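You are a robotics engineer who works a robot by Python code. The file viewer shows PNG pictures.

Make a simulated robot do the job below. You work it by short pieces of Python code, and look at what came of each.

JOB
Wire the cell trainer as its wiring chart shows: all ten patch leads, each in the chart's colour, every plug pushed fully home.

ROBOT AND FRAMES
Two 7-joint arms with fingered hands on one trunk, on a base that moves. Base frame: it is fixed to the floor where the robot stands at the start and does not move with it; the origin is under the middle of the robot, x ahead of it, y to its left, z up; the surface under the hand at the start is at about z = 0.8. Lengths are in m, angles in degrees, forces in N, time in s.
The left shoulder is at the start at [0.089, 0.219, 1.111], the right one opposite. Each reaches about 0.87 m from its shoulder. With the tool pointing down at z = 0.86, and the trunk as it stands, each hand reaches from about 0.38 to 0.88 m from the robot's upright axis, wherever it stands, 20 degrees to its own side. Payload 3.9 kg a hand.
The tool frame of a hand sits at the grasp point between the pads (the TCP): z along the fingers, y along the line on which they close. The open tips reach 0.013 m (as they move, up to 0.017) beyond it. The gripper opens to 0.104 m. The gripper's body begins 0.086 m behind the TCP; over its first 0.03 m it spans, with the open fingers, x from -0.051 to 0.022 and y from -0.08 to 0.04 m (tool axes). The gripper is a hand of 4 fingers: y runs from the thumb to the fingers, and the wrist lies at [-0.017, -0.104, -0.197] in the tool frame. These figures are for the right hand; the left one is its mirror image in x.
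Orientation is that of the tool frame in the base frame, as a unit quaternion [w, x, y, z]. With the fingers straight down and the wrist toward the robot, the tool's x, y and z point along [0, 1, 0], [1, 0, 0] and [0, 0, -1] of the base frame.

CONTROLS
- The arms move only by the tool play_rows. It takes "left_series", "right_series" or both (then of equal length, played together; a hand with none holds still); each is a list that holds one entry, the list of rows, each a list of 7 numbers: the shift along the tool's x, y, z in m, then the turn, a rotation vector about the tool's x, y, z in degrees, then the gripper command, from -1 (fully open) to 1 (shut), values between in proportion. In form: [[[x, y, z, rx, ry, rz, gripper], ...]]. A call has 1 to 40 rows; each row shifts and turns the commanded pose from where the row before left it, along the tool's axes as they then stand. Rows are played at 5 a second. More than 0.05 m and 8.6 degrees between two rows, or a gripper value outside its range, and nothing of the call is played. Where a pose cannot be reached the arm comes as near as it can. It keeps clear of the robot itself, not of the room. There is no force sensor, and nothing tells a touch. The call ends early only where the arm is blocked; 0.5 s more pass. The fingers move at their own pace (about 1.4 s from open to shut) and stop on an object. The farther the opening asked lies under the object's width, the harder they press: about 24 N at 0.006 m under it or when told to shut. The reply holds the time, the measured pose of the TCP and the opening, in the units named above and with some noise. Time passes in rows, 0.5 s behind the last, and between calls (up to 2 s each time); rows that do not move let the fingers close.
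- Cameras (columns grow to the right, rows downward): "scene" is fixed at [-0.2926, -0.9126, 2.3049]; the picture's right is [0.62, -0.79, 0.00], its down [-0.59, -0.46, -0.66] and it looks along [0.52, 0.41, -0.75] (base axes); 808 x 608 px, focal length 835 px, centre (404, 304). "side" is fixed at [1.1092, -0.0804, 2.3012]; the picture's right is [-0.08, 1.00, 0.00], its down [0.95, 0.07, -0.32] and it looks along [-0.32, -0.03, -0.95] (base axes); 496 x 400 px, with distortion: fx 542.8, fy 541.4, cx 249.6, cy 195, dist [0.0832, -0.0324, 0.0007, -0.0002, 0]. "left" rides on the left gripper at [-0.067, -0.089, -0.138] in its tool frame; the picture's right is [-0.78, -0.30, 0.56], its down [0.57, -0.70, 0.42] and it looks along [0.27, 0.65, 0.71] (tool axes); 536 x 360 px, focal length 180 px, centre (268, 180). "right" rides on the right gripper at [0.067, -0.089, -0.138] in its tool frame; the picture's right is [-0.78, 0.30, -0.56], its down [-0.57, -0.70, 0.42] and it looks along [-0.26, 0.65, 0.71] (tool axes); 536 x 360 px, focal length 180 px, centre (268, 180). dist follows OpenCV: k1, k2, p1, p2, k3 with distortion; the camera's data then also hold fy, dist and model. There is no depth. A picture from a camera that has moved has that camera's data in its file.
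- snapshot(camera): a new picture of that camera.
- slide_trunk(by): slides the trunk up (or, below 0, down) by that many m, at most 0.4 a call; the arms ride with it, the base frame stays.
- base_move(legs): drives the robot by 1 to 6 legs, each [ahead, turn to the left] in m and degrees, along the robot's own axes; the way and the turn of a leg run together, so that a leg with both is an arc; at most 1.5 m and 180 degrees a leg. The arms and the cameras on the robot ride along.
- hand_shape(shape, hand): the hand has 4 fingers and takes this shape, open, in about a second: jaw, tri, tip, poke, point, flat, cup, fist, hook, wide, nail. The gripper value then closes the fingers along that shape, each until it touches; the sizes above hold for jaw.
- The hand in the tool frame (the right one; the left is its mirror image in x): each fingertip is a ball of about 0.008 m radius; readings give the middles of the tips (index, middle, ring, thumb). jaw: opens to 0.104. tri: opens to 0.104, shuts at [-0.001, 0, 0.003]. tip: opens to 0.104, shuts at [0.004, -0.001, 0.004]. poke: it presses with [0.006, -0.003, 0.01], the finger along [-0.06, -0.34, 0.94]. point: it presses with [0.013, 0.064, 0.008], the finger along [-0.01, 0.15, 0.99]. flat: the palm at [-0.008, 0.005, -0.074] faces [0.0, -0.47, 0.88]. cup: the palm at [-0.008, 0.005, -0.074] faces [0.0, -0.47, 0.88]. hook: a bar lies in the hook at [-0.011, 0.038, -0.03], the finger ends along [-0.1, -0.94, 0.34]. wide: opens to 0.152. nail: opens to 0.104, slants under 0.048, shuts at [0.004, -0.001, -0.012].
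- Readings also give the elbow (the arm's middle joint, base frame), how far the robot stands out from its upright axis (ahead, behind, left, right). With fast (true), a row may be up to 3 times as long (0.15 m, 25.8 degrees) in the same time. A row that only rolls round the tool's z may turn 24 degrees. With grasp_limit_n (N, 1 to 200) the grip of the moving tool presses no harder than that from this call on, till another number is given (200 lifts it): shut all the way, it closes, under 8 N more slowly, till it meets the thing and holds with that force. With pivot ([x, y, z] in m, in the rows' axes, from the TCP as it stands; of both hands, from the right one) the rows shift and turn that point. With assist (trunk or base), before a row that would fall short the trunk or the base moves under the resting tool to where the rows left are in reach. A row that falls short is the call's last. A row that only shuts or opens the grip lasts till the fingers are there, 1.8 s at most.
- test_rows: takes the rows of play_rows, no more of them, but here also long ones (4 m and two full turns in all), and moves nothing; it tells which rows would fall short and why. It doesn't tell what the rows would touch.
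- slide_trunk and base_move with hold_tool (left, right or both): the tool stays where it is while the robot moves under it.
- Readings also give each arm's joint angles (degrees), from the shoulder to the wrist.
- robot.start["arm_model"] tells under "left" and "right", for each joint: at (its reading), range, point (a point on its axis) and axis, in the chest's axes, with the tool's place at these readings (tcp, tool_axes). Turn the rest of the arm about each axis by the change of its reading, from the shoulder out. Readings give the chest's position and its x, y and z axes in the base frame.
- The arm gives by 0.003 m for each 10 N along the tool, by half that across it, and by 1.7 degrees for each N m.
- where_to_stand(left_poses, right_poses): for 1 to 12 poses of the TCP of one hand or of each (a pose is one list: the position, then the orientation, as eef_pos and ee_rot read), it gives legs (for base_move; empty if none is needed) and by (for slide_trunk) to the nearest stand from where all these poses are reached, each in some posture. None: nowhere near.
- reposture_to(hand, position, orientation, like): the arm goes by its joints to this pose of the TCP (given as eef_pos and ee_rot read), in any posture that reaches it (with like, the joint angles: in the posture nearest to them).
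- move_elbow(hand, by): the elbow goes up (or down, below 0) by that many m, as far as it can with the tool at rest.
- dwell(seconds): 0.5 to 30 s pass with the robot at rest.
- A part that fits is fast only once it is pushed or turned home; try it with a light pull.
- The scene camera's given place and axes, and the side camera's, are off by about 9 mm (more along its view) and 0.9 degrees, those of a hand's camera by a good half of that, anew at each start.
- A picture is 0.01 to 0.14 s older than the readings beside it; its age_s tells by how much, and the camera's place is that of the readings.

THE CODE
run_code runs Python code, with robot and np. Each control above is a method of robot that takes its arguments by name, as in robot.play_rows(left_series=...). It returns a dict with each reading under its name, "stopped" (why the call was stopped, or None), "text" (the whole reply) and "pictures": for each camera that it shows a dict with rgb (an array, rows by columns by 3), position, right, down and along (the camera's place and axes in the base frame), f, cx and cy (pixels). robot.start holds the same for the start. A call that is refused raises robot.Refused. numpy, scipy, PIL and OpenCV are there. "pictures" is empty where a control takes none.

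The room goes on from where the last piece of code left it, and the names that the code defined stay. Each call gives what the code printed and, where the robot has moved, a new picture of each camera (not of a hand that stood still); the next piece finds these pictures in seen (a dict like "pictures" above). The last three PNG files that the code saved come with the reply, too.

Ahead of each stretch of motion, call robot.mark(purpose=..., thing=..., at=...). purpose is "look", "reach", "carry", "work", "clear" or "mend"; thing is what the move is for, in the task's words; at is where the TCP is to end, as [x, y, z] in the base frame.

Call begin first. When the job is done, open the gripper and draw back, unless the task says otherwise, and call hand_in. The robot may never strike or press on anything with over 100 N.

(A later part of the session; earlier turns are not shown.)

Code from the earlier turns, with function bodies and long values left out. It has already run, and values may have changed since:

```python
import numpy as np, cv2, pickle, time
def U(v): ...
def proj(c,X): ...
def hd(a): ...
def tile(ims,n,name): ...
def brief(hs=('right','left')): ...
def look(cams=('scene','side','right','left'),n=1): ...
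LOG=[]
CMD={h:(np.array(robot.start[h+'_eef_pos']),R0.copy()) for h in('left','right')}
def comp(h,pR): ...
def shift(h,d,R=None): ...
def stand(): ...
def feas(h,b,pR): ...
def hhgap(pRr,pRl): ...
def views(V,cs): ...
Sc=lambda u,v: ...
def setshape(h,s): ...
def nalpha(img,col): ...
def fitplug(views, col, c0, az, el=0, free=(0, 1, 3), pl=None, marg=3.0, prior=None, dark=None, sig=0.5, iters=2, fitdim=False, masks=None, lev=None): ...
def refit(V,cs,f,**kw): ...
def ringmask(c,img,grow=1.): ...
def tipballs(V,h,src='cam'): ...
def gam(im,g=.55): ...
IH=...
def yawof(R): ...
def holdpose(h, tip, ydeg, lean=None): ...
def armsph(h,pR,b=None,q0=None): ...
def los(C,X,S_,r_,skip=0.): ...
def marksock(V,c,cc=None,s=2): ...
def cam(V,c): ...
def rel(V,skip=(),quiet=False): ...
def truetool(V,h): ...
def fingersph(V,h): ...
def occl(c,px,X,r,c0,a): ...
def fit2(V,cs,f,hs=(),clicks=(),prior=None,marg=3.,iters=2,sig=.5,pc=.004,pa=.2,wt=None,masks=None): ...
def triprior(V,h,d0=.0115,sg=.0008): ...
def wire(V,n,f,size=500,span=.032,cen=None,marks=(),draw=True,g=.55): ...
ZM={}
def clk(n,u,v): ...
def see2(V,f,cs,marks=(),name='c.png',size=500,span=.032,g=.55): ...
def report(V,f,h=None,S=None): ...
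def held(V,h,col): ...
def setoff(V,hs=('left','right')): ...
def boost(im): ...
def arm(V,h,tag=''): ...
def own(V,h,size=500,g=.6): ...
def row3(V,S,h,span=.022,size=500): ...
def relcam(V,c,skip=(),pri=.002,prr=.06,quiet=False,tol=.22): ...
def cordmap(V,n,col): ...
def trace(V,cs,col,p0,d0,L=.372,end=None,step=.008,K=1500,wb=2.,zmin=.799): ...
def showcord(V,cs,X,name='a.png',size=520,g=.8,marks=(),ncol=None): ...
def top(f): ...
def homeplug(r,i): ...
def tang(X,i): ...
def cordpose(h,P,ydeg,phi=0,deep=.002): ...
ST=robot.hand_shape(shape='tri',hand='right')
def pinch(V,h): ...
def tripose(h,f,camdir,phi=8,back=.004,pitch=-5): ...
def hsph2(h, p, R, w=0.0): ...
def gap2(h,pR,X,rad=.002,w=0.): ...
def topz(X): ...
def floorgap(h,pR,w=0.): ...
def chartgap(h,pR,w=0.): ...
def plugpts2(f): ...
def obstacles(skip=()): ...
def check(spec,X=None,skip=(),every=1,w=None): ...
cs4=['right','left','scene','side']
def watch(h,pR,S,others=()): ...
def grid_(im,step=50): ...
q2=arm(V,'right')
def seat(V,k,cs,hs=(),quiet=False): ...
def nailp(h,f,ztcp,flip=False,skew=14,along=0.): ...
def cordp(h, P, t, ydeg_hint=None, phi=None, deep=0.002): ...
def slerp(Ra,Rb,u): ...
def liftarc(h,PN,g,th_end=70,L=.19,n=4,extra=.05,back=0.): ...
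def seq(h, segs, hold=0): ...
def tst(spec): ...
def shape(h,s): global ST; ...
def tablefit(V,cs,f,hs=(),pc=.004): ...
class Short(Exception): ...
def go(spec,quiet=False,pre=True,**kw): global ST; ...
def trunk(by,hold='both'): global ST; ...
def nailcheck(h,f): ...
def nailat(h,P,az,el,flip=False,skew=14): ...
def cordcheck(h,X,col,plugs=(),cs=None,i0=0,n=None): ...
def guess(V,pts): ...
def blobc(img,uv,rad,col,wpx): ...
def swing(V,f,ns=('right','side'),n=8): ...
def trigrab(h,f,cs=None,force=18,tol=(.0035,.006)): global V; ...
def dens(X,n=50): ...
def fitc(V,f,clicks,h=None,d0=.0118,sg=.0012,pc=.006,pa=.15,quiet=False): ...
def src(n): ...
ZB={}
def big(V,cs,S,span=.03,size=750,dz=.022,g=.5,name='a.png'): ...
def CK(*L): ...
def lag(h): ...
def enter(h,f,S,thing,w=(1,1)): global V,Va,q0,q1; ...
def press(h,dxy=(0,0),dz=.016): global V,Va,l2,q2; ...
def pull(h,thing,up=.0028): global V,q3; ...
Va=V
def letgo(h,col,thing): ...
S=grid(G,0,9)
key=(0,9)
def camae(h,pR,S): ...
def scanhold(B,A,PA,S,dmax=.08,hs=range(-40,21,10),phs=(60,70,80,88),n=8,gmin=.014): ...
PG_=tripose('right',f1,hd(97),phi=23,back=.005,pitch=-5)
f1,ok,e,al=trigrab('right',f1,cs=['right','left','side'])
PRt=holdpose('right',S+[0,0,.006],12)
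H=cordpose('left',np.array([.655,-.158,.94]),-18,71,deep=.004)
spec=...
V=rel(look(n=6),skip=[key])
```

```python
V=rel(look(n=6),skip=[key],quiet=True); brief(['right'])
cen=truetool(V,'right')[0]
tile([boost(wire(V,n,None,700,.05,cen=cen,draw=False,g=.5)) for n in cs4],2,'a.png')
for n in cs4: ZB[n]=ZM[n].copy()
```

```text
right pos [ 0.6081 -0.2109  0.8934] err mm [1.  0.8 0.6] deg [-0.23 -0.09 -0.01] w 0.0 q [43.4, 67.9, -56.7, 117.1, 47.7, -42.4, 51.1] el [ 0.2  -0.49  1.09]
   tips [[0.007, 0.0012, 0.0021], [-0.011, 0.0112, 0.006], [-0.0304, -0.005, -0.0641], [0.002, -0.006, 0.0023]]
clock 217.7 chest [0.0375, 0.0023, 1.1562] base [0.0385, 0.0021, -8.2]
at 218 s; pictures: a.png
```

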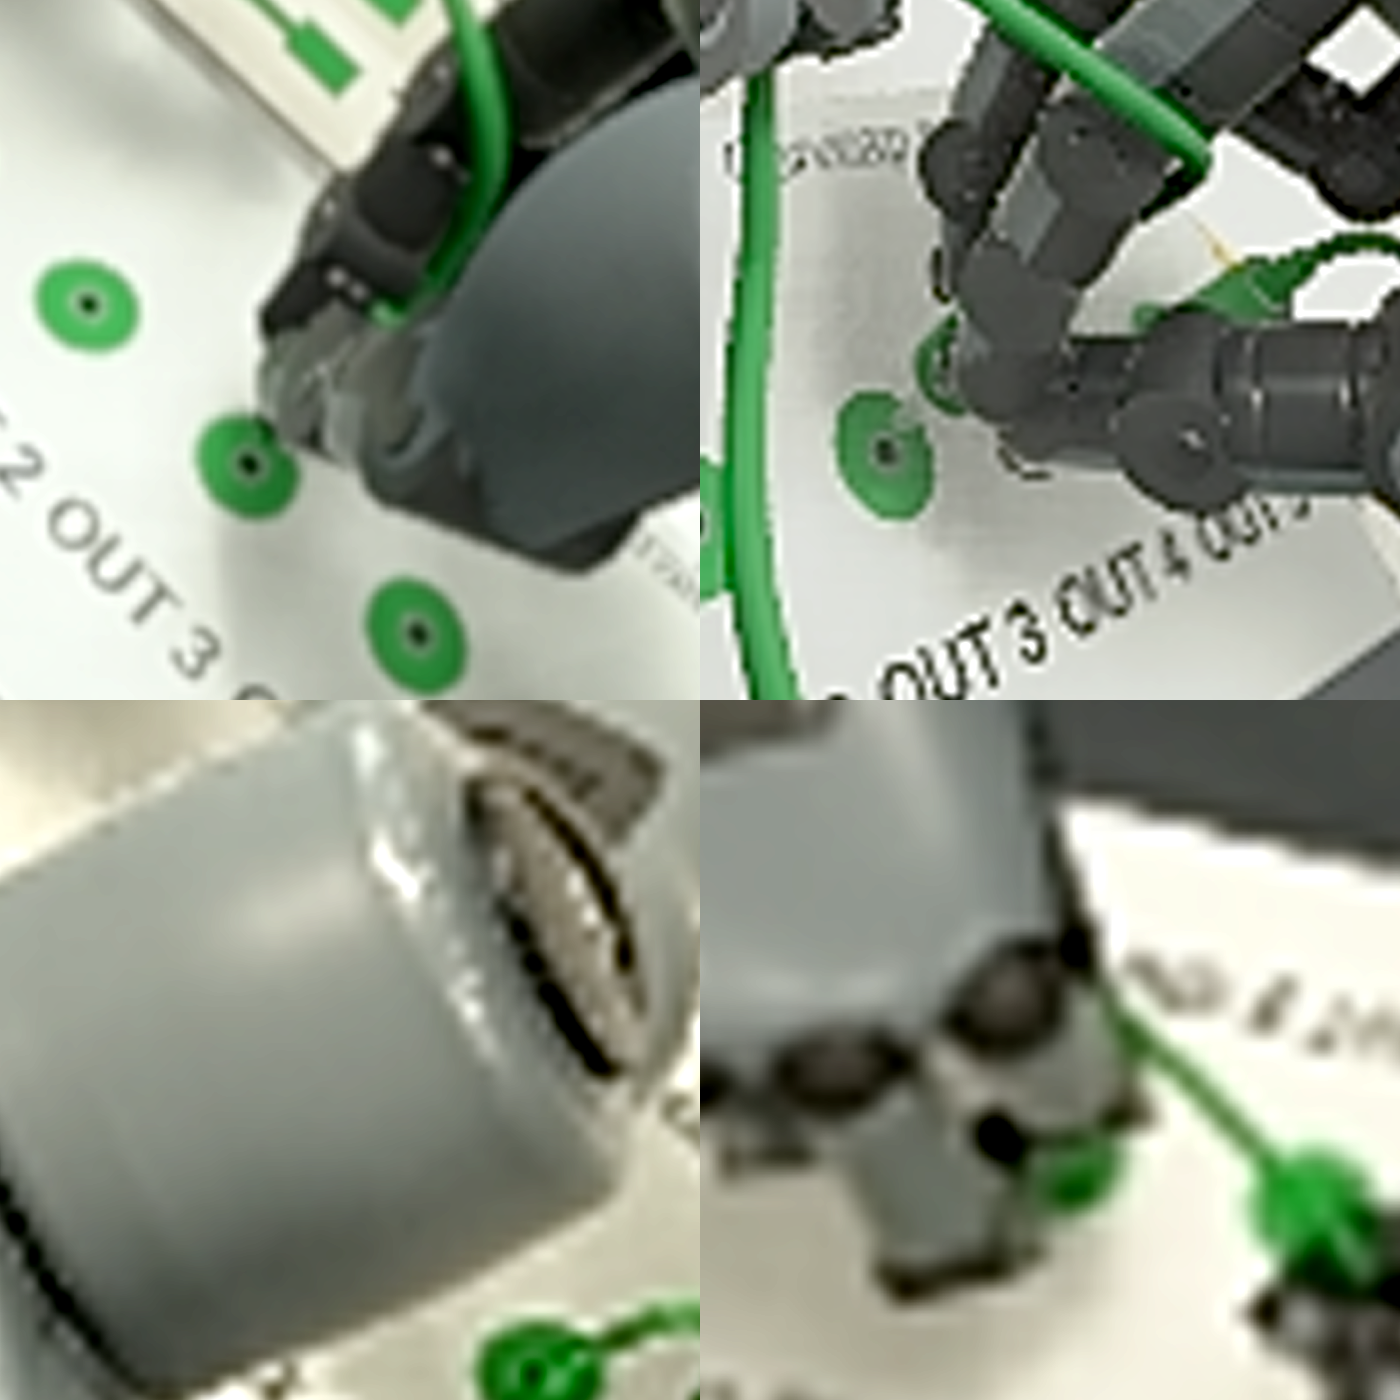

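```python
def CK2(*L):
    for n in ZB: ZM[n]=ZB[n].copy()
    return [(n,k,clk(n,u,v),s) for n,k,u,v,s in L]
cl=CK2(('left','tip',208,418,.8),('right','tip',262,430,.8),('left','fring',219,365,.5),('left','fring',228,335,.5),('left','fring',232,402,.5),('right','ring',383,316,.7))
f=fitc(V,dict(held(V,'right','g')),cl,None,pc=.008,pa=.3); report(V,f,'right',S)
see2(V,f,['right','left'],marks=[S],span=.03,size=600)
```

```text
residuals [('l', 'tip', [-0.7, 0.3]), ('r', 'tip', [0.8, -0.2]), ('l', 'fring', [-0.1]), ('l', 'fring', [0.5]), ('l', 'fring', [0.2]), ('r', 'ring', [0.1])]
c [ 0.6139 -0.2105  0.8883] lean(deg x,y) [-3.7  0.1] sd [0.6  0.85 1.04] rms 0.51
   tip-socket mm [2.3  1.24 8.18]
   in hand c [-1.6  4.9  6.1] a [-0.174 -0.194  0.965] tips along [-4.6  0.3 -2.2] dist [ 9.1 11.3 11.9]
at 218 s; pictures: c.png
```

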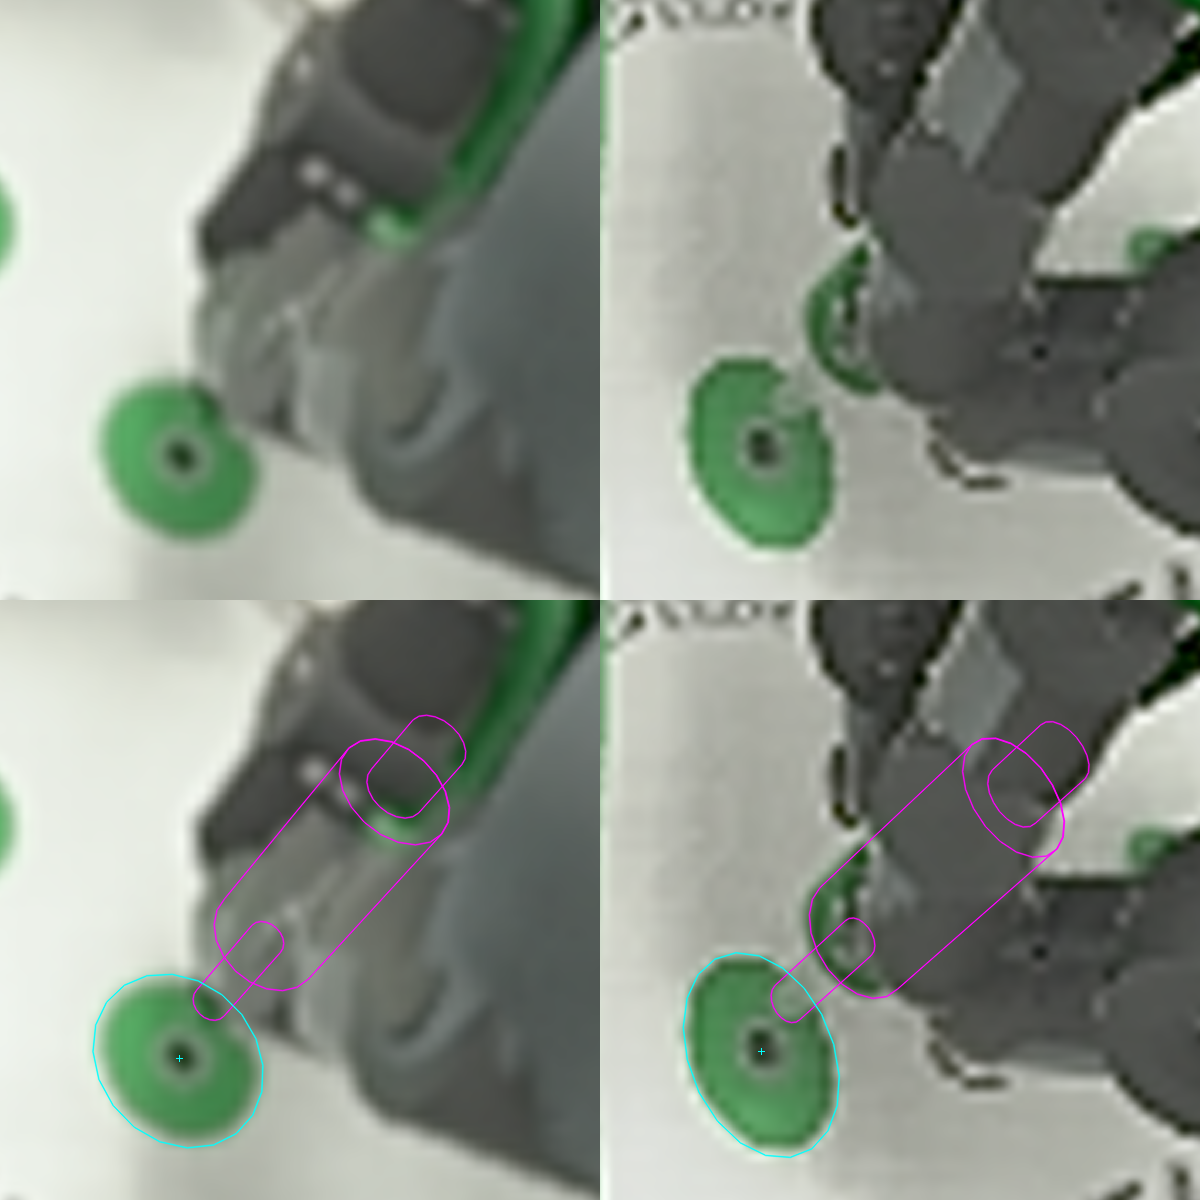

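```python
f=fitc(V,f,cl,'right',sg=.002,pc=.008,pa=.3); report(V,f,'right',S)
d=S+[0,0,.0035]-f['tip']
go({'right':dict(wps=[shift('right',d)],v=.003,ramp=1)})
V=rel(look(n=8),skip=[key]); arm(V,'right'); big(V,['right','left'],S,span=.022,dz=.012)
see2(V,held(V,'right','g'),['right','left'],marks=[S],span=.03,size=400)
```

```text
residuals [('l', 'tip', [-0.8, 0.4]), ('r', 'tip', [0.7, -0.1]), ('l', 'fring', [-0.1]), ('l', 'fring', [0.5]), ('l', 'fring', [0.3]), ('r', 'ring', [0.1])]
c [ 0.6142 -0.2111  0.888 ] lean(deg x,y) [-4.3  1.2] sd [0.6  0.83 0.8 ] rms 0.53
   tip-socket mm [2.3  1.21 7.91]
   in hand c [-2.3  5.   6.3] a [-0.153 -0.199  0.968] tips along [-4.7 -0.2 -2.3] dist [ 9.8 10.7 12.3]
2 rows, clock 218.9
  right [ 0.6069 -0.2137  0.8896] err [ 2.1 -0.7  1.2] w 0.0 q [43, 68, -57, 117, 47, -42, 51]
left n 2 dt [-0.34  0.39  0.38] dr [-0.  0.  0.] sd [0.24 0.33 0.72] max px 0.02
right n 14 dt [ 1.27  0.84 -0.72] dr [-0.02  0.04  0.  ] sd [0.17 0.12 0.15] max px 0.15
 right true [ 0.6062 -0.2122  0.8895] minus cmd mm [1.38 0.8  1.04] deg [-0.38 -0.09 -0.04] tips [[6.8, 2.2, 2.6], [-11.0, 11.2, 6.0], [2.8, -6.0, 1.7]]
at 222 s; pictures: scene, right, side, a.png, c.png
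```

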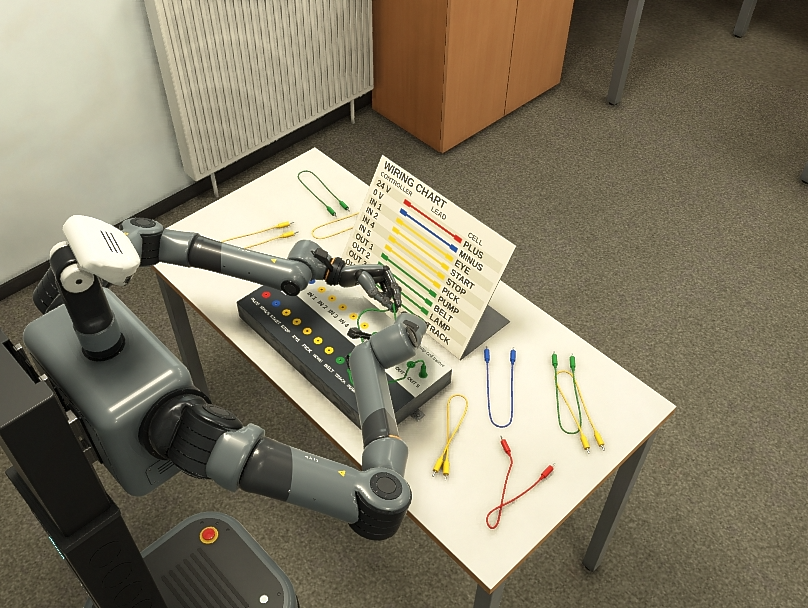

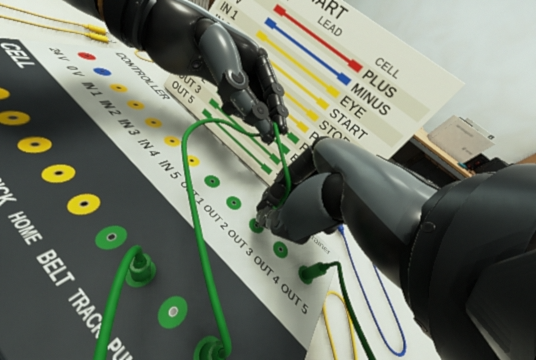

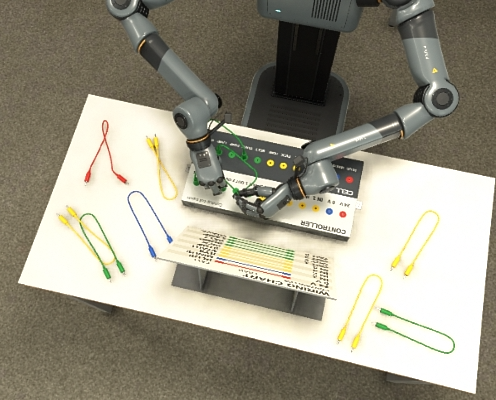

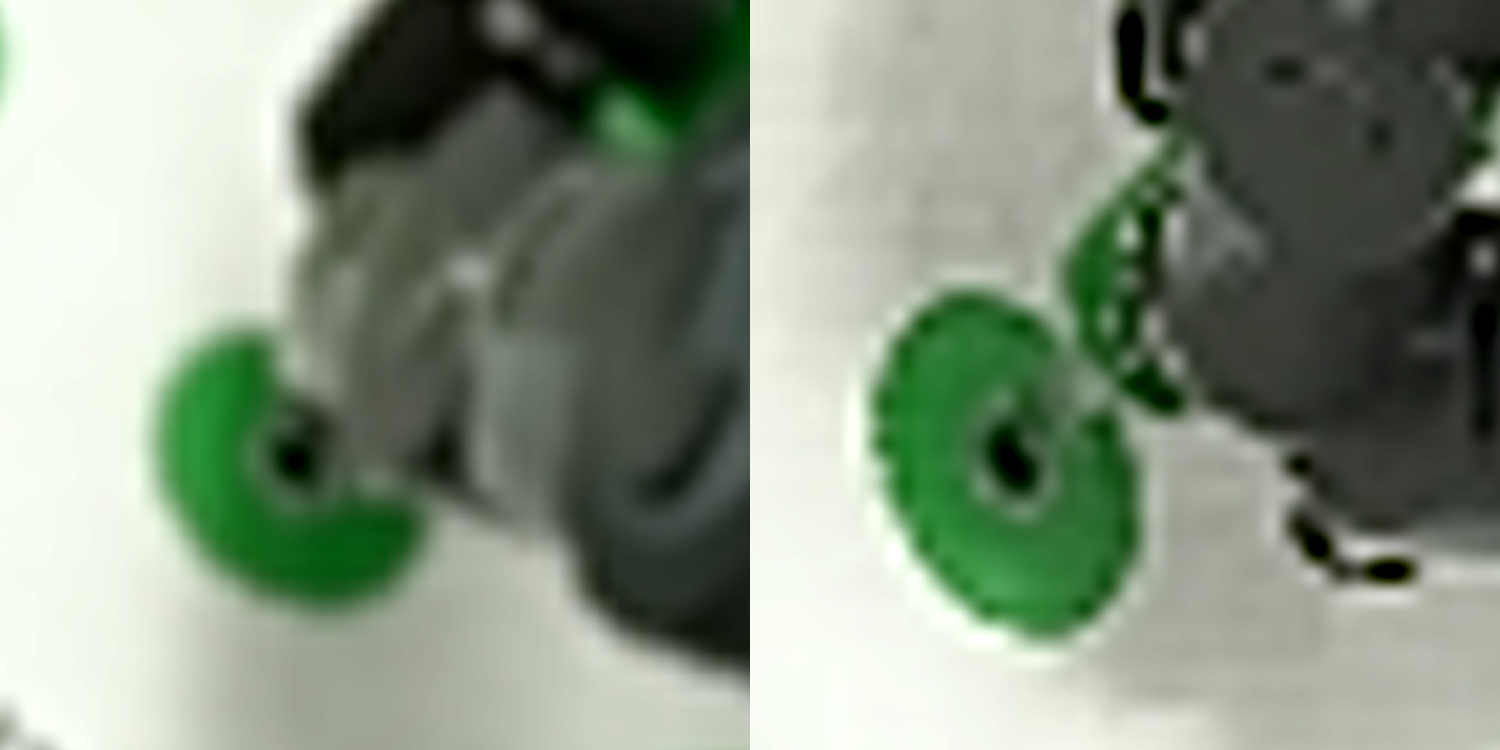

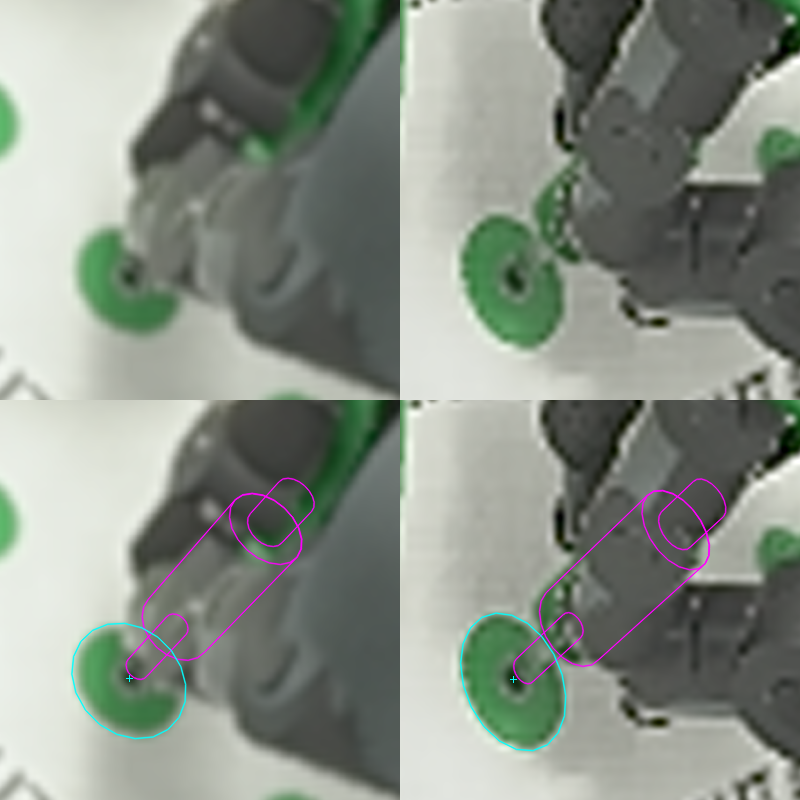

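```python
cl=CK(('left','tip',1048,410,.7),('right','tip',310,420,.9),('left','fring',1066,290,.5),('left','fring',1088,348,.5),('left','fring',1150,403,.5),('left','edge',1128,192,.5),('right','ring',620,122,.7))
f=fitc(V,held(V,'right','g'),cl,'right',sg=.002,pc=.005,pa=.2); report(V,f,'right',S)
see2(V,f,['right','left'],marks=[S],span=.022,size=550)
```

```text
residuals [('l', 'tip', [-0.8, 0.5]), ('r', 'tip', [0.6, 0.3]), ('l', 'fring', [0.3]), ('l', 'fring', [0.2]), ('l', 'fring', [-0.1]), ('l', 'edge', [-0.2]), ('r', 'ring', [0.1])]
c [ 0.6123 -0.2114  0.8836] lean(deg x,y) [-3.2 -0.2] sd [0.56 0.88 0.76] rms 0.56
   tip-socket mm [0.95 0.2  3.49]
   in hand c [-1.8  5.4  6.3] a [-0.18  -0.185  0.966] tips along [-4.6  0.2 -3.2] dist [ 8.8 10.9 12.7]
at 222 s; pictures: c.png
```

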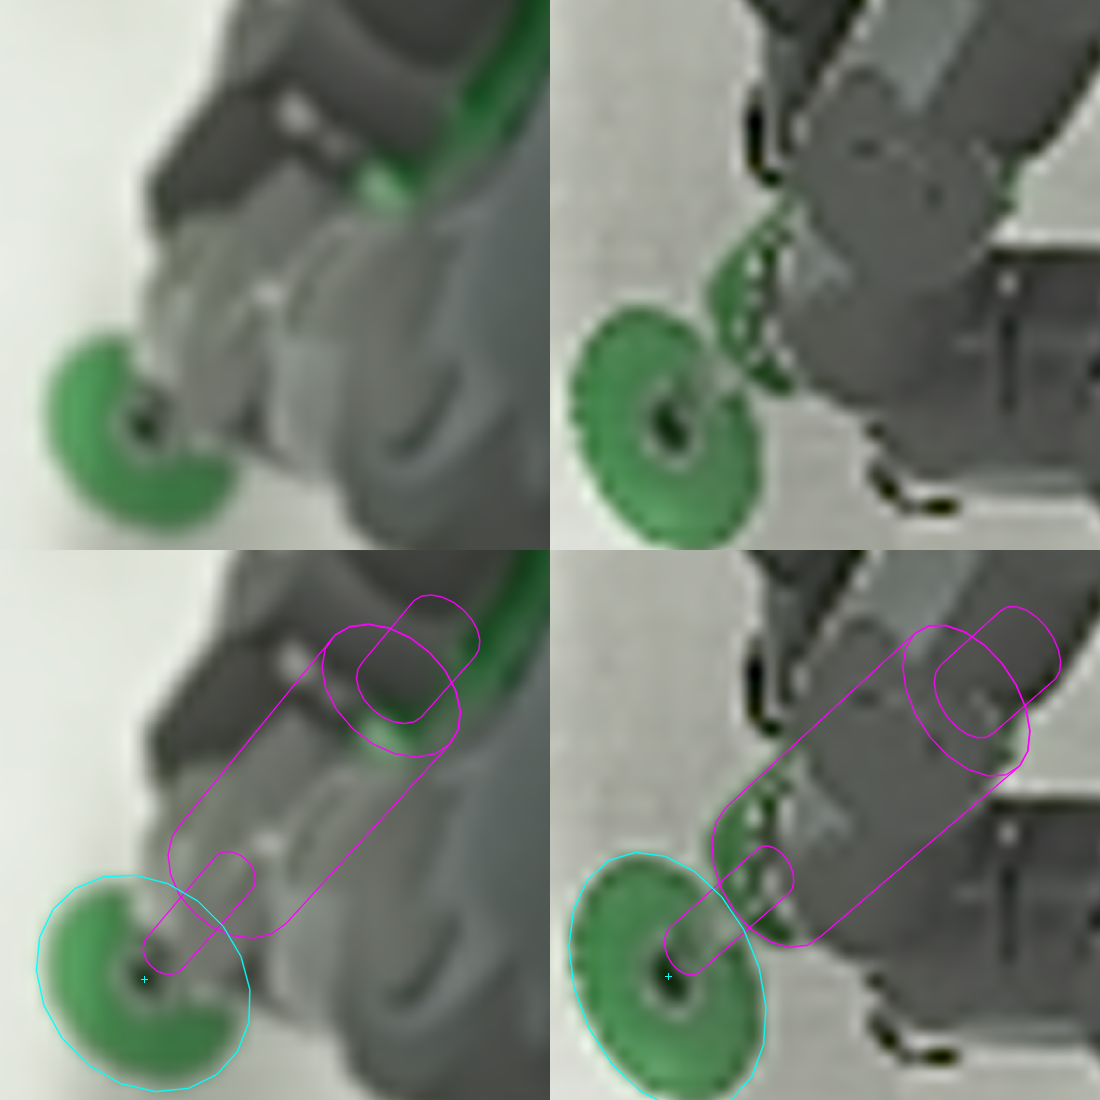

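```python
lg=enter('right',f,S,'green plug into OUT 3')
print(np.round(np.array(ST['right_fingertips'])[[0,1,3]]*1e3,1).tolist())
see2(V,held(V,'right','g'),['right','left'],[S],span=.022,g=.5)
```

```text
moved [-0.9  0.8 -5.2] lag [0.  1.  2.3]
[[7.5, 1.5, 2.2], [-11.2, 10.4, 5.9], [2.8, -6.0, 1.7]]
at 223 s; pictures: scene, right, side, c.png
```

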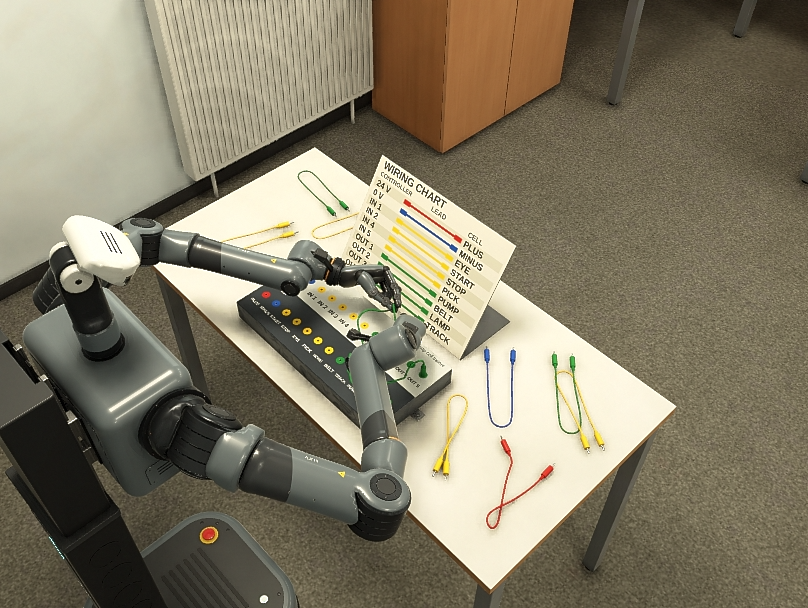

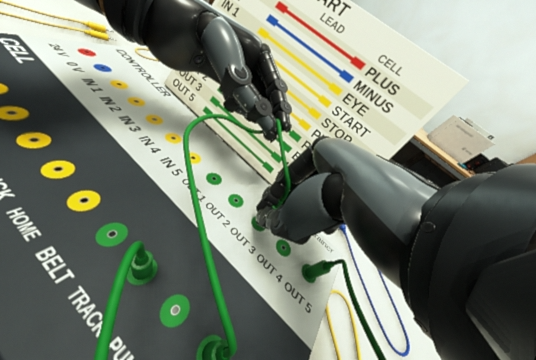

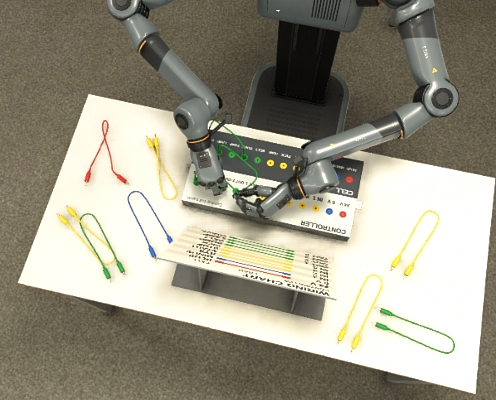

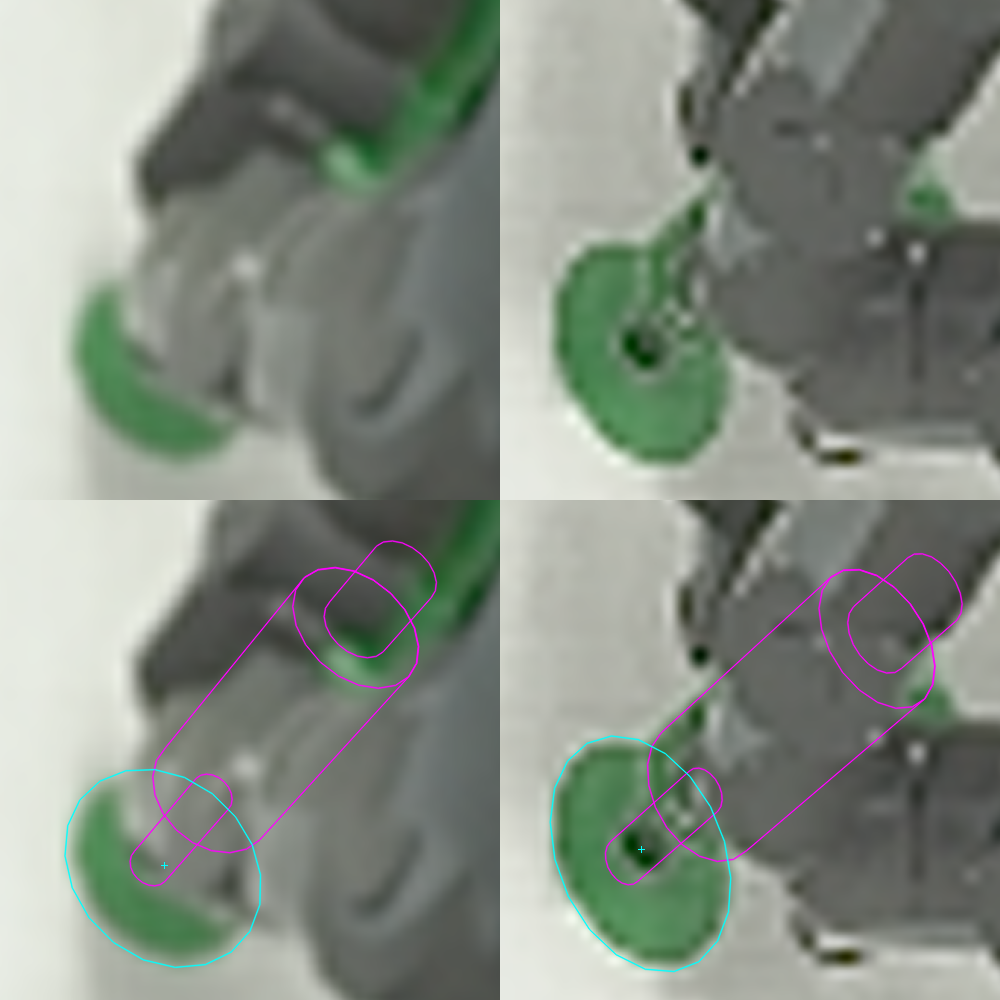

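```python
Vb=Va; V=rel(look(n=12),skip=[key]); arm(V,'right'); print(np.round(np.array(ST['right_fingertips'])[[0,1,3]]*1e3,1).tolist())
tile([boost(wire(X_,n,None,600,.014,cen=S+[0,0,.006],g=.8,draw=False)) for X_ in(Vb,V) for n in ('right','left')],2,'a.png')
for n in('right','left'):
    ZB[n]=ZM[n].copy(); print(n,[(proj(cam(V,n),S+d)*ZM[n][0,0]+ZM[n][:,2]).round().tolist() for d in([0,0,0],[.002,0,0],[0,.002,0],[0,0,.002])])
```

```text
left n 2 dt [0.15 0.58 0.14] dr [ 0.   -0.    0.01] sd [0.24 0.33 0.72] max px 0.03
right n 14 dt [ 0.87  0.81 -0.6 ] dr [-0.07  0.   -0.02] sd [0.15 0.12 0.14] max px 0.13
 right true [ 0.6053 -0.2114  0.8843] minus cmd mm [1.43 1.8  3.35] deg [-0.38 -0.14 -0.02] tips [[7.5, 1.5, 2.2], [-11.2, 10.4, 5.9], [2.8, -6.0, 1.7]]
[[7.5, 1.5, 2.2], [-11.2, 10.4, 5.9], [2.8, -6.0, 1.7]]
right [[248.0, 357.0], [267.0, 328.0], [215.0, 331.0], [265.0, 338.0]]
left [[227.0, 353.0], [206.0, 310.0], [200.0, 370.0], [251.0, 335.0]]
at 223 s; pictures: a.png
```

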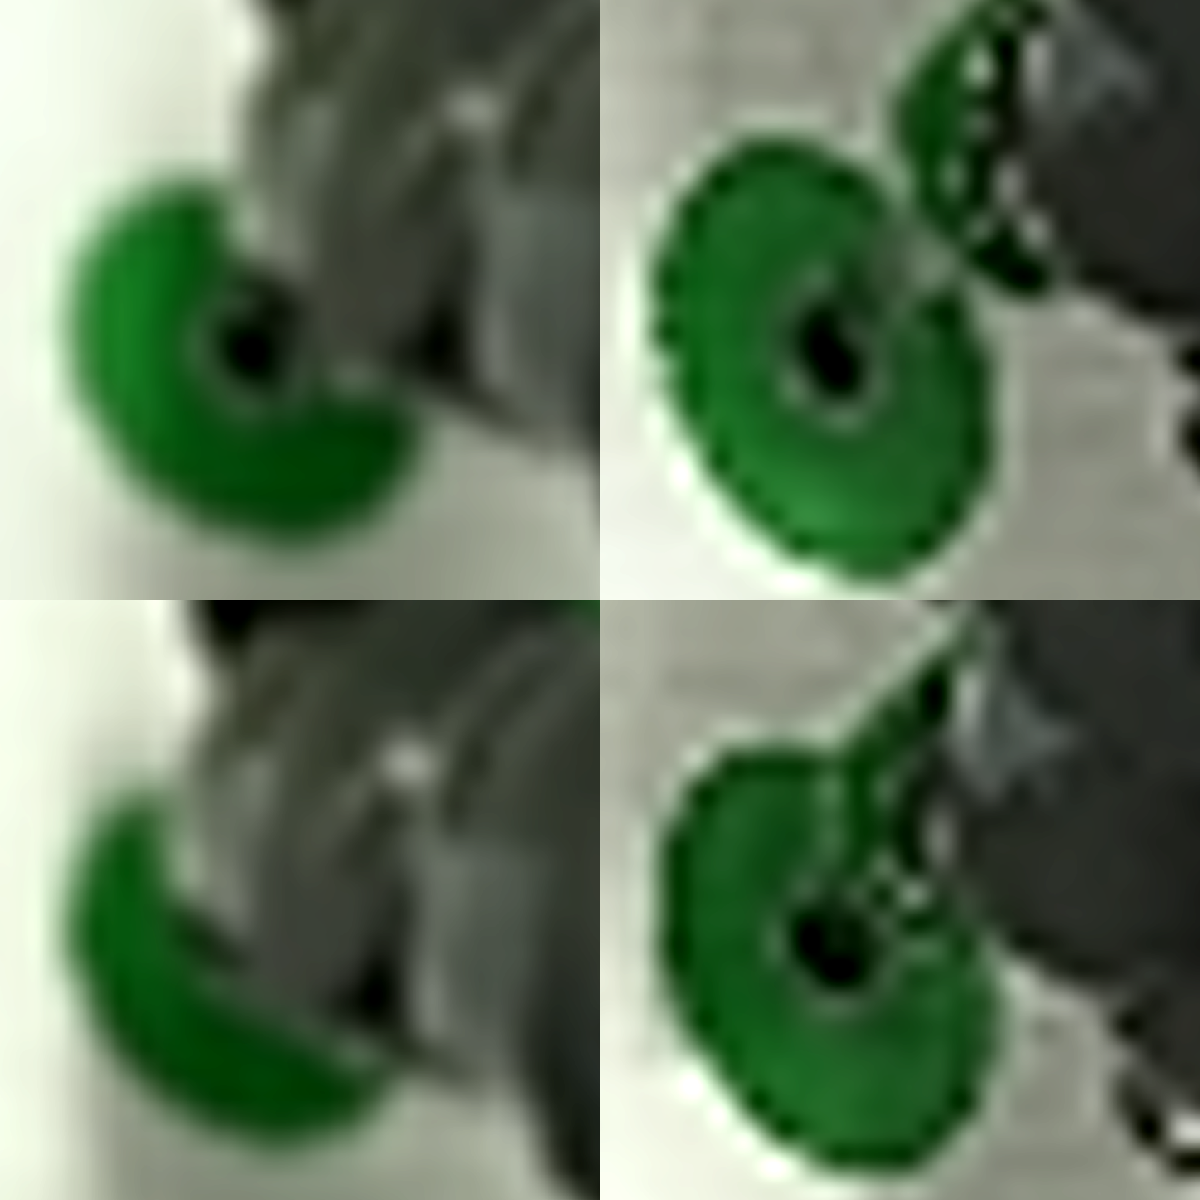

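```python
Vb=V; press('right',(0,.0003),.003)
V=rel(look(n=8),skip=[key],quiet=True)
tile([boost(wire(X_,n,None,500,.018,cen=S+[0,0,.008],g=.7,draw=False)) for X_ in(Vb,V) for n in ('right','left')],2,'a.png')
```

```text
pressed: moved [ 0.2 -0.2 -0.9] tcp z 0.8834 true-cmd [1.6 1.3 5.5] tips [[7.5, 1.5, 2.2], [-11.2, 10.4, 5.9], [2.8, -6.0, 1.7]]
at 223 s; pictures: scene, side, a.png
```

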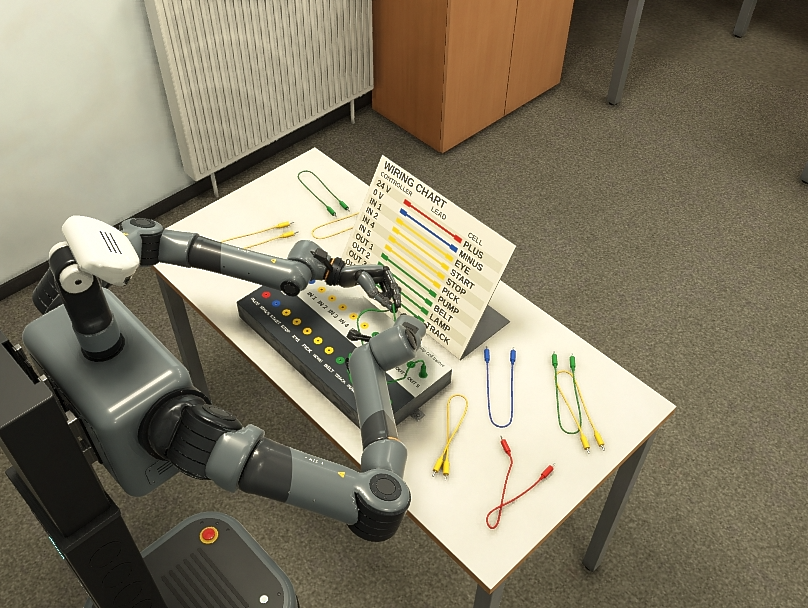

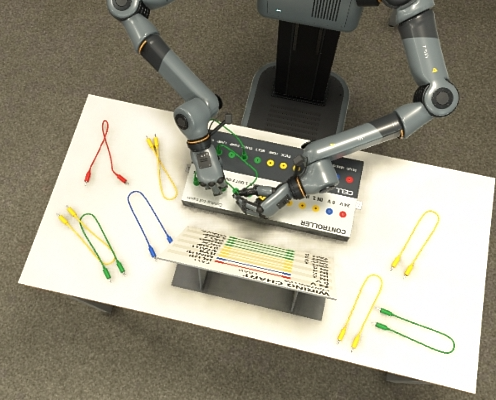

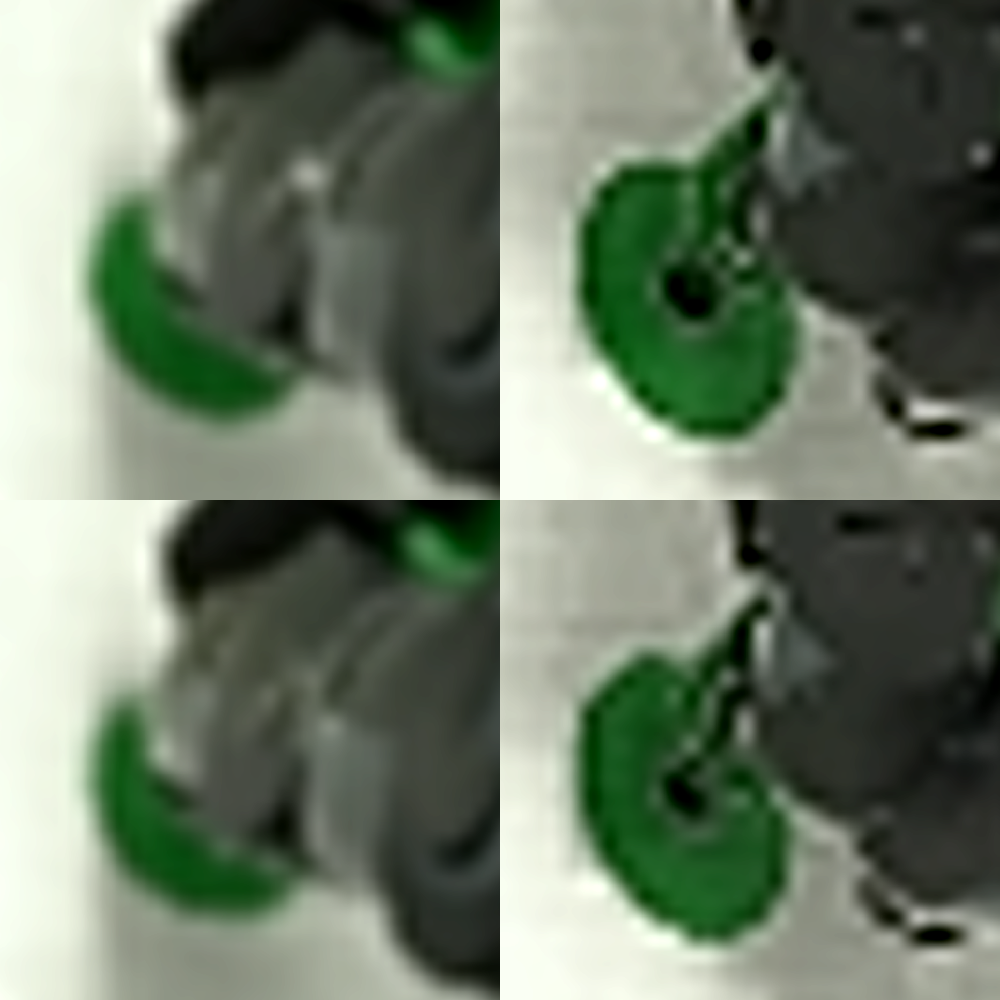

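```python
q1=q2; z_=q1[2]; press('right',(0,0),.004)
if z_-q2[2]>.002:
    q1=q2; rest=q2[2]-.8735; lg=q2[2]-CMD['right'][0][2]-.001; print(rest,lg)
    press('right',(0,0),rest+.007-lg)
V=rel(look(n=8),skip=[key],quiet=True); hm=homeplug(*key)
see2(V,hm,['right','left'],[S],span=.024,g=.6,size=500)
```

```text
pressed: moved [ 0.2  0.4 -2.8] tcp z 0.8806 true-cmd [1.9 1.7 6.7] tips [[7.5, 1.5, 2.2], [-11.2, 10.4, 5.9], [2.8, -6.0, 1.7]]
0.007092930661799612 0.00565122549153907
pressed: moved [ 0.5  0.3 -1.7] tcp z 0.8788 true-cmd [ 2.3  2.  13.3] tips [[7.5, 1.5, 2.2], [-10.1, 9.2, 5.3], [3.3, -6.9, 2.2]]
at 227 s; pictures: scene, right, side, c.png
```

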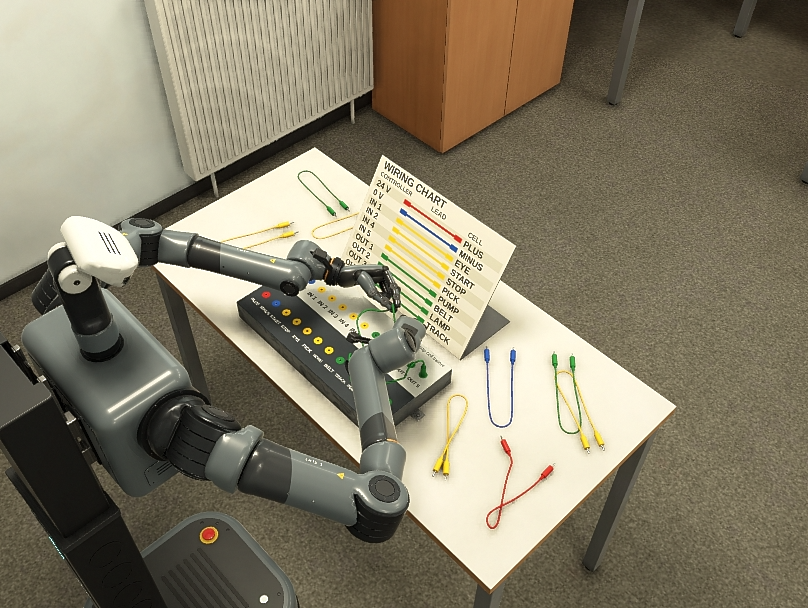

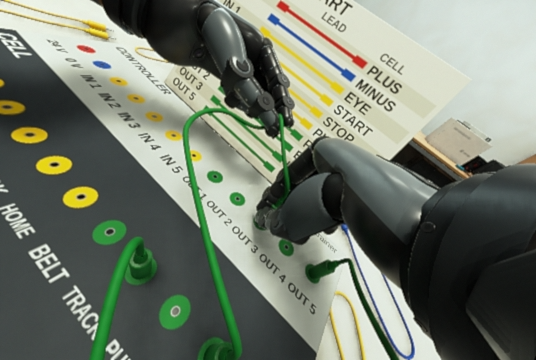

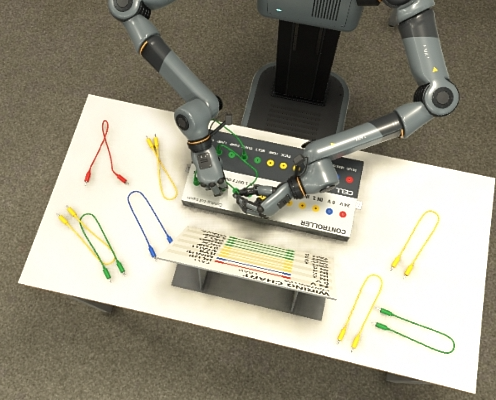

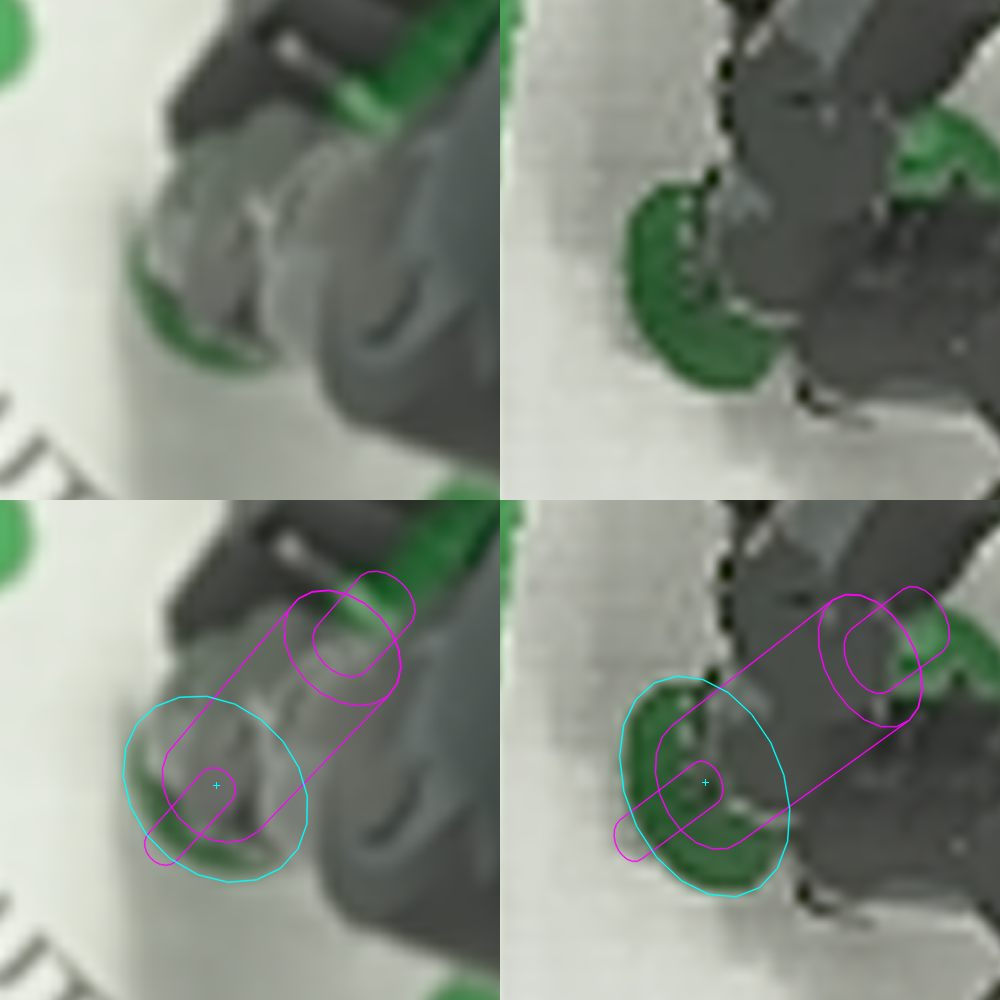

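```python
brief(); arm(V,'left')
cen=(truetool(V,'right')[0]+truetool(V,'left')[0])/2
tile([boost(wire(V,n,None,650,.06,cen=cen,draw=False,g=.55)) for n in ('right','left')],2,'a.png')
for l in LOG[-7:]: print(l['clock'],l['left_eef_pos'],l['left_fingertips'][0],l['left_fingertips'][3])
```

```text
right pos [ 0.6068 -0.2109  0.8781] err mm [ 2.9  2.  12.6] deg [-0.39 -0.87  0.15] w 0.0007 q [41.3, 66.6, -57.1, 116.0, 44.2, -40.7, 51.5] el [ 0.2  -0.48  1.08]
   tips [[0.0075, 0.0015, 0.0022], [-0.0101, 0.0092, 0.0053], [-0.0304, -0.005, -0.0641], [0.0033, -0.0069, 0.0022]]
left pos [ 0.6526 -0.1607  0.9414] err mm [-2.3 -2.4  0.5] deg [0.07 0.1  0.11] w 0.0 q [50.1, 44.0, -62.9, 96.0, 68.6, -8.8, 73.8] el [0.39 0.33 1.04]
   tips [[-0.007, 0.0065, 0.0038], [0.0115, 0.0019, 0.0047], [0.0299, -0.0039, -0.0643], [0.0006, -0.0052, 0.003]]
clock 225.7 chest [0.0351, 0.0017, 1.1562] base [0.0385, 0.0021, -8.3]
 left true [ 0.6536 -0.1589  0.9406] minus cmd mm [-1.34 -0.62 -0.39] deg [0.14 0.06 0.14] tips [[-7.0, 6.5, 3.8], [11.5, 1.9, 4.7], [0.6, -5.2, 3.0]]
215.3 [0.645, -0.1696, 1.0043] [-0.0061, 0.0045, 0.0042] [0.0006, -0.0052, 0.003]
217.7 [0.6553, -0.1597, 0.9403] [-0.007, 0.0062, 0.0041] [0.0006, -0.0052, 0.003]
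218.9 [0.6547, -0.161, 0.9396] [-0.007, 0.0062, 0.0041] [0.0006, -0.0052, 0.003]
222.6 [0.6542, -0.1611, 0.9394] [-0.0077, 0.0051, 0.0037] [0.0006, -0.0052, 0.003]
223.1 [0.6536, -0.1606, 0.9404] [-0.0077, 0.0051, 0.0037] [0.0006, -0.0052, 0.003]
223.8 [0.6536, -0.1607, 0.9402] [-0.0077, 0.0051, 0.0037] [0.0006, -0.0052, 0.003]
225.7 [0.6526, -0.1607, 0.9414] [-0.007, 0.0065, 0.0038] [0.0006, -0.0052, 0.003]
at 227 s; pictures: a.png
```

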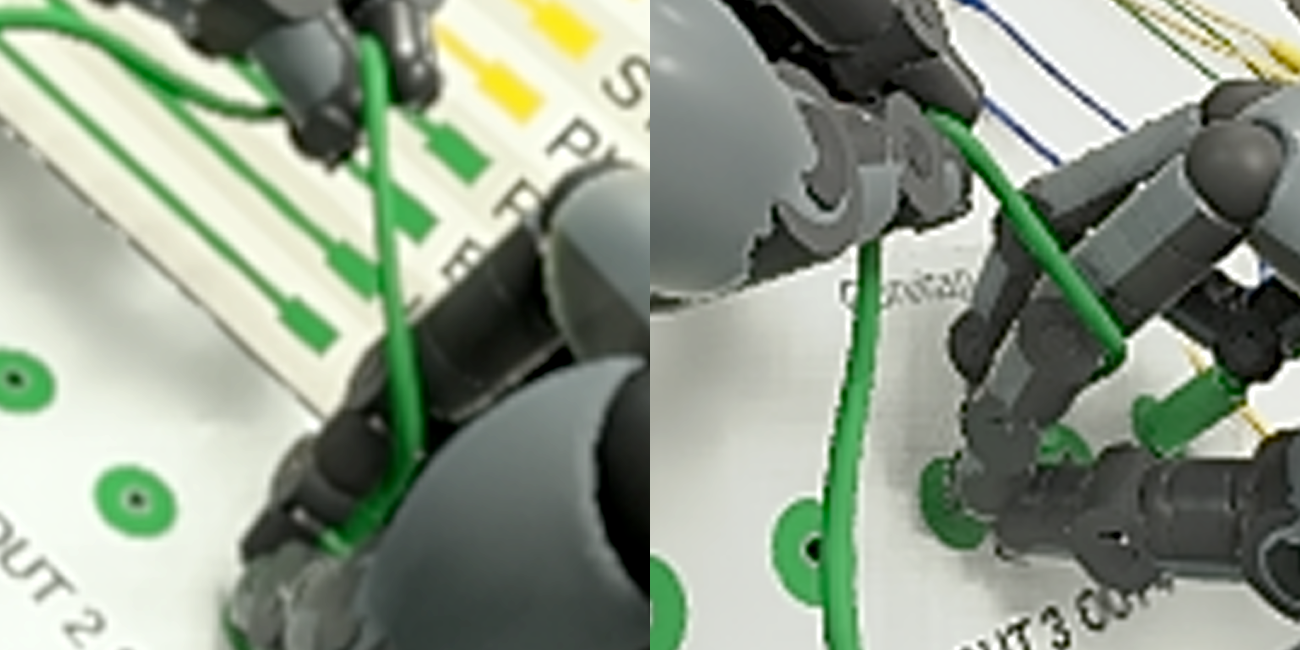

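```python
robot.mark(purpose='mend',thing='give slack in the green cord so the OUT 3 plug can seat',at=[.645,-.169,.937])
spec={'left':dict(wps=[shift('left',[-.010,-.011,-.003])],n=4),'right':dict(wps=[shift('right',[0,0,.001])],n=4)}
tst(spec); go(spec)
V=rel(look(n=8),skip=[key],quiet=True); q2=arm(V,'right')
see2(V,hm,['right','left'],[S],span=.026,g=.6,size=500)
```

```text
4 rows, hands apart 0.023 : every row is in reach
4 rows, clock 228.8
  left [ 0.6437 -0.1695  0.937 ] err [-1.2 -0.2 -0.9] w 0.0 q [47, 41, -60, 96, 63, -11, 76]
  right [ 0.6058 -0.212   0.8775] err [ 1.9  0.9 11. ] w 0.0007 q [41, 67, -57, 116, 44, -40, 52]
 right true [ 0.6054 -0.2117  0.877 ] minus cmd mm [ 1.58  1.19 10.51] deg [-0.1  -1.04  0.04] tips [[7.0, 3.3, 2.9], [-10.1, 9.2, 5.3], [3.3, -6.9, 2.2]]
at 229 s; pictures: scene, left, side, c.png
```

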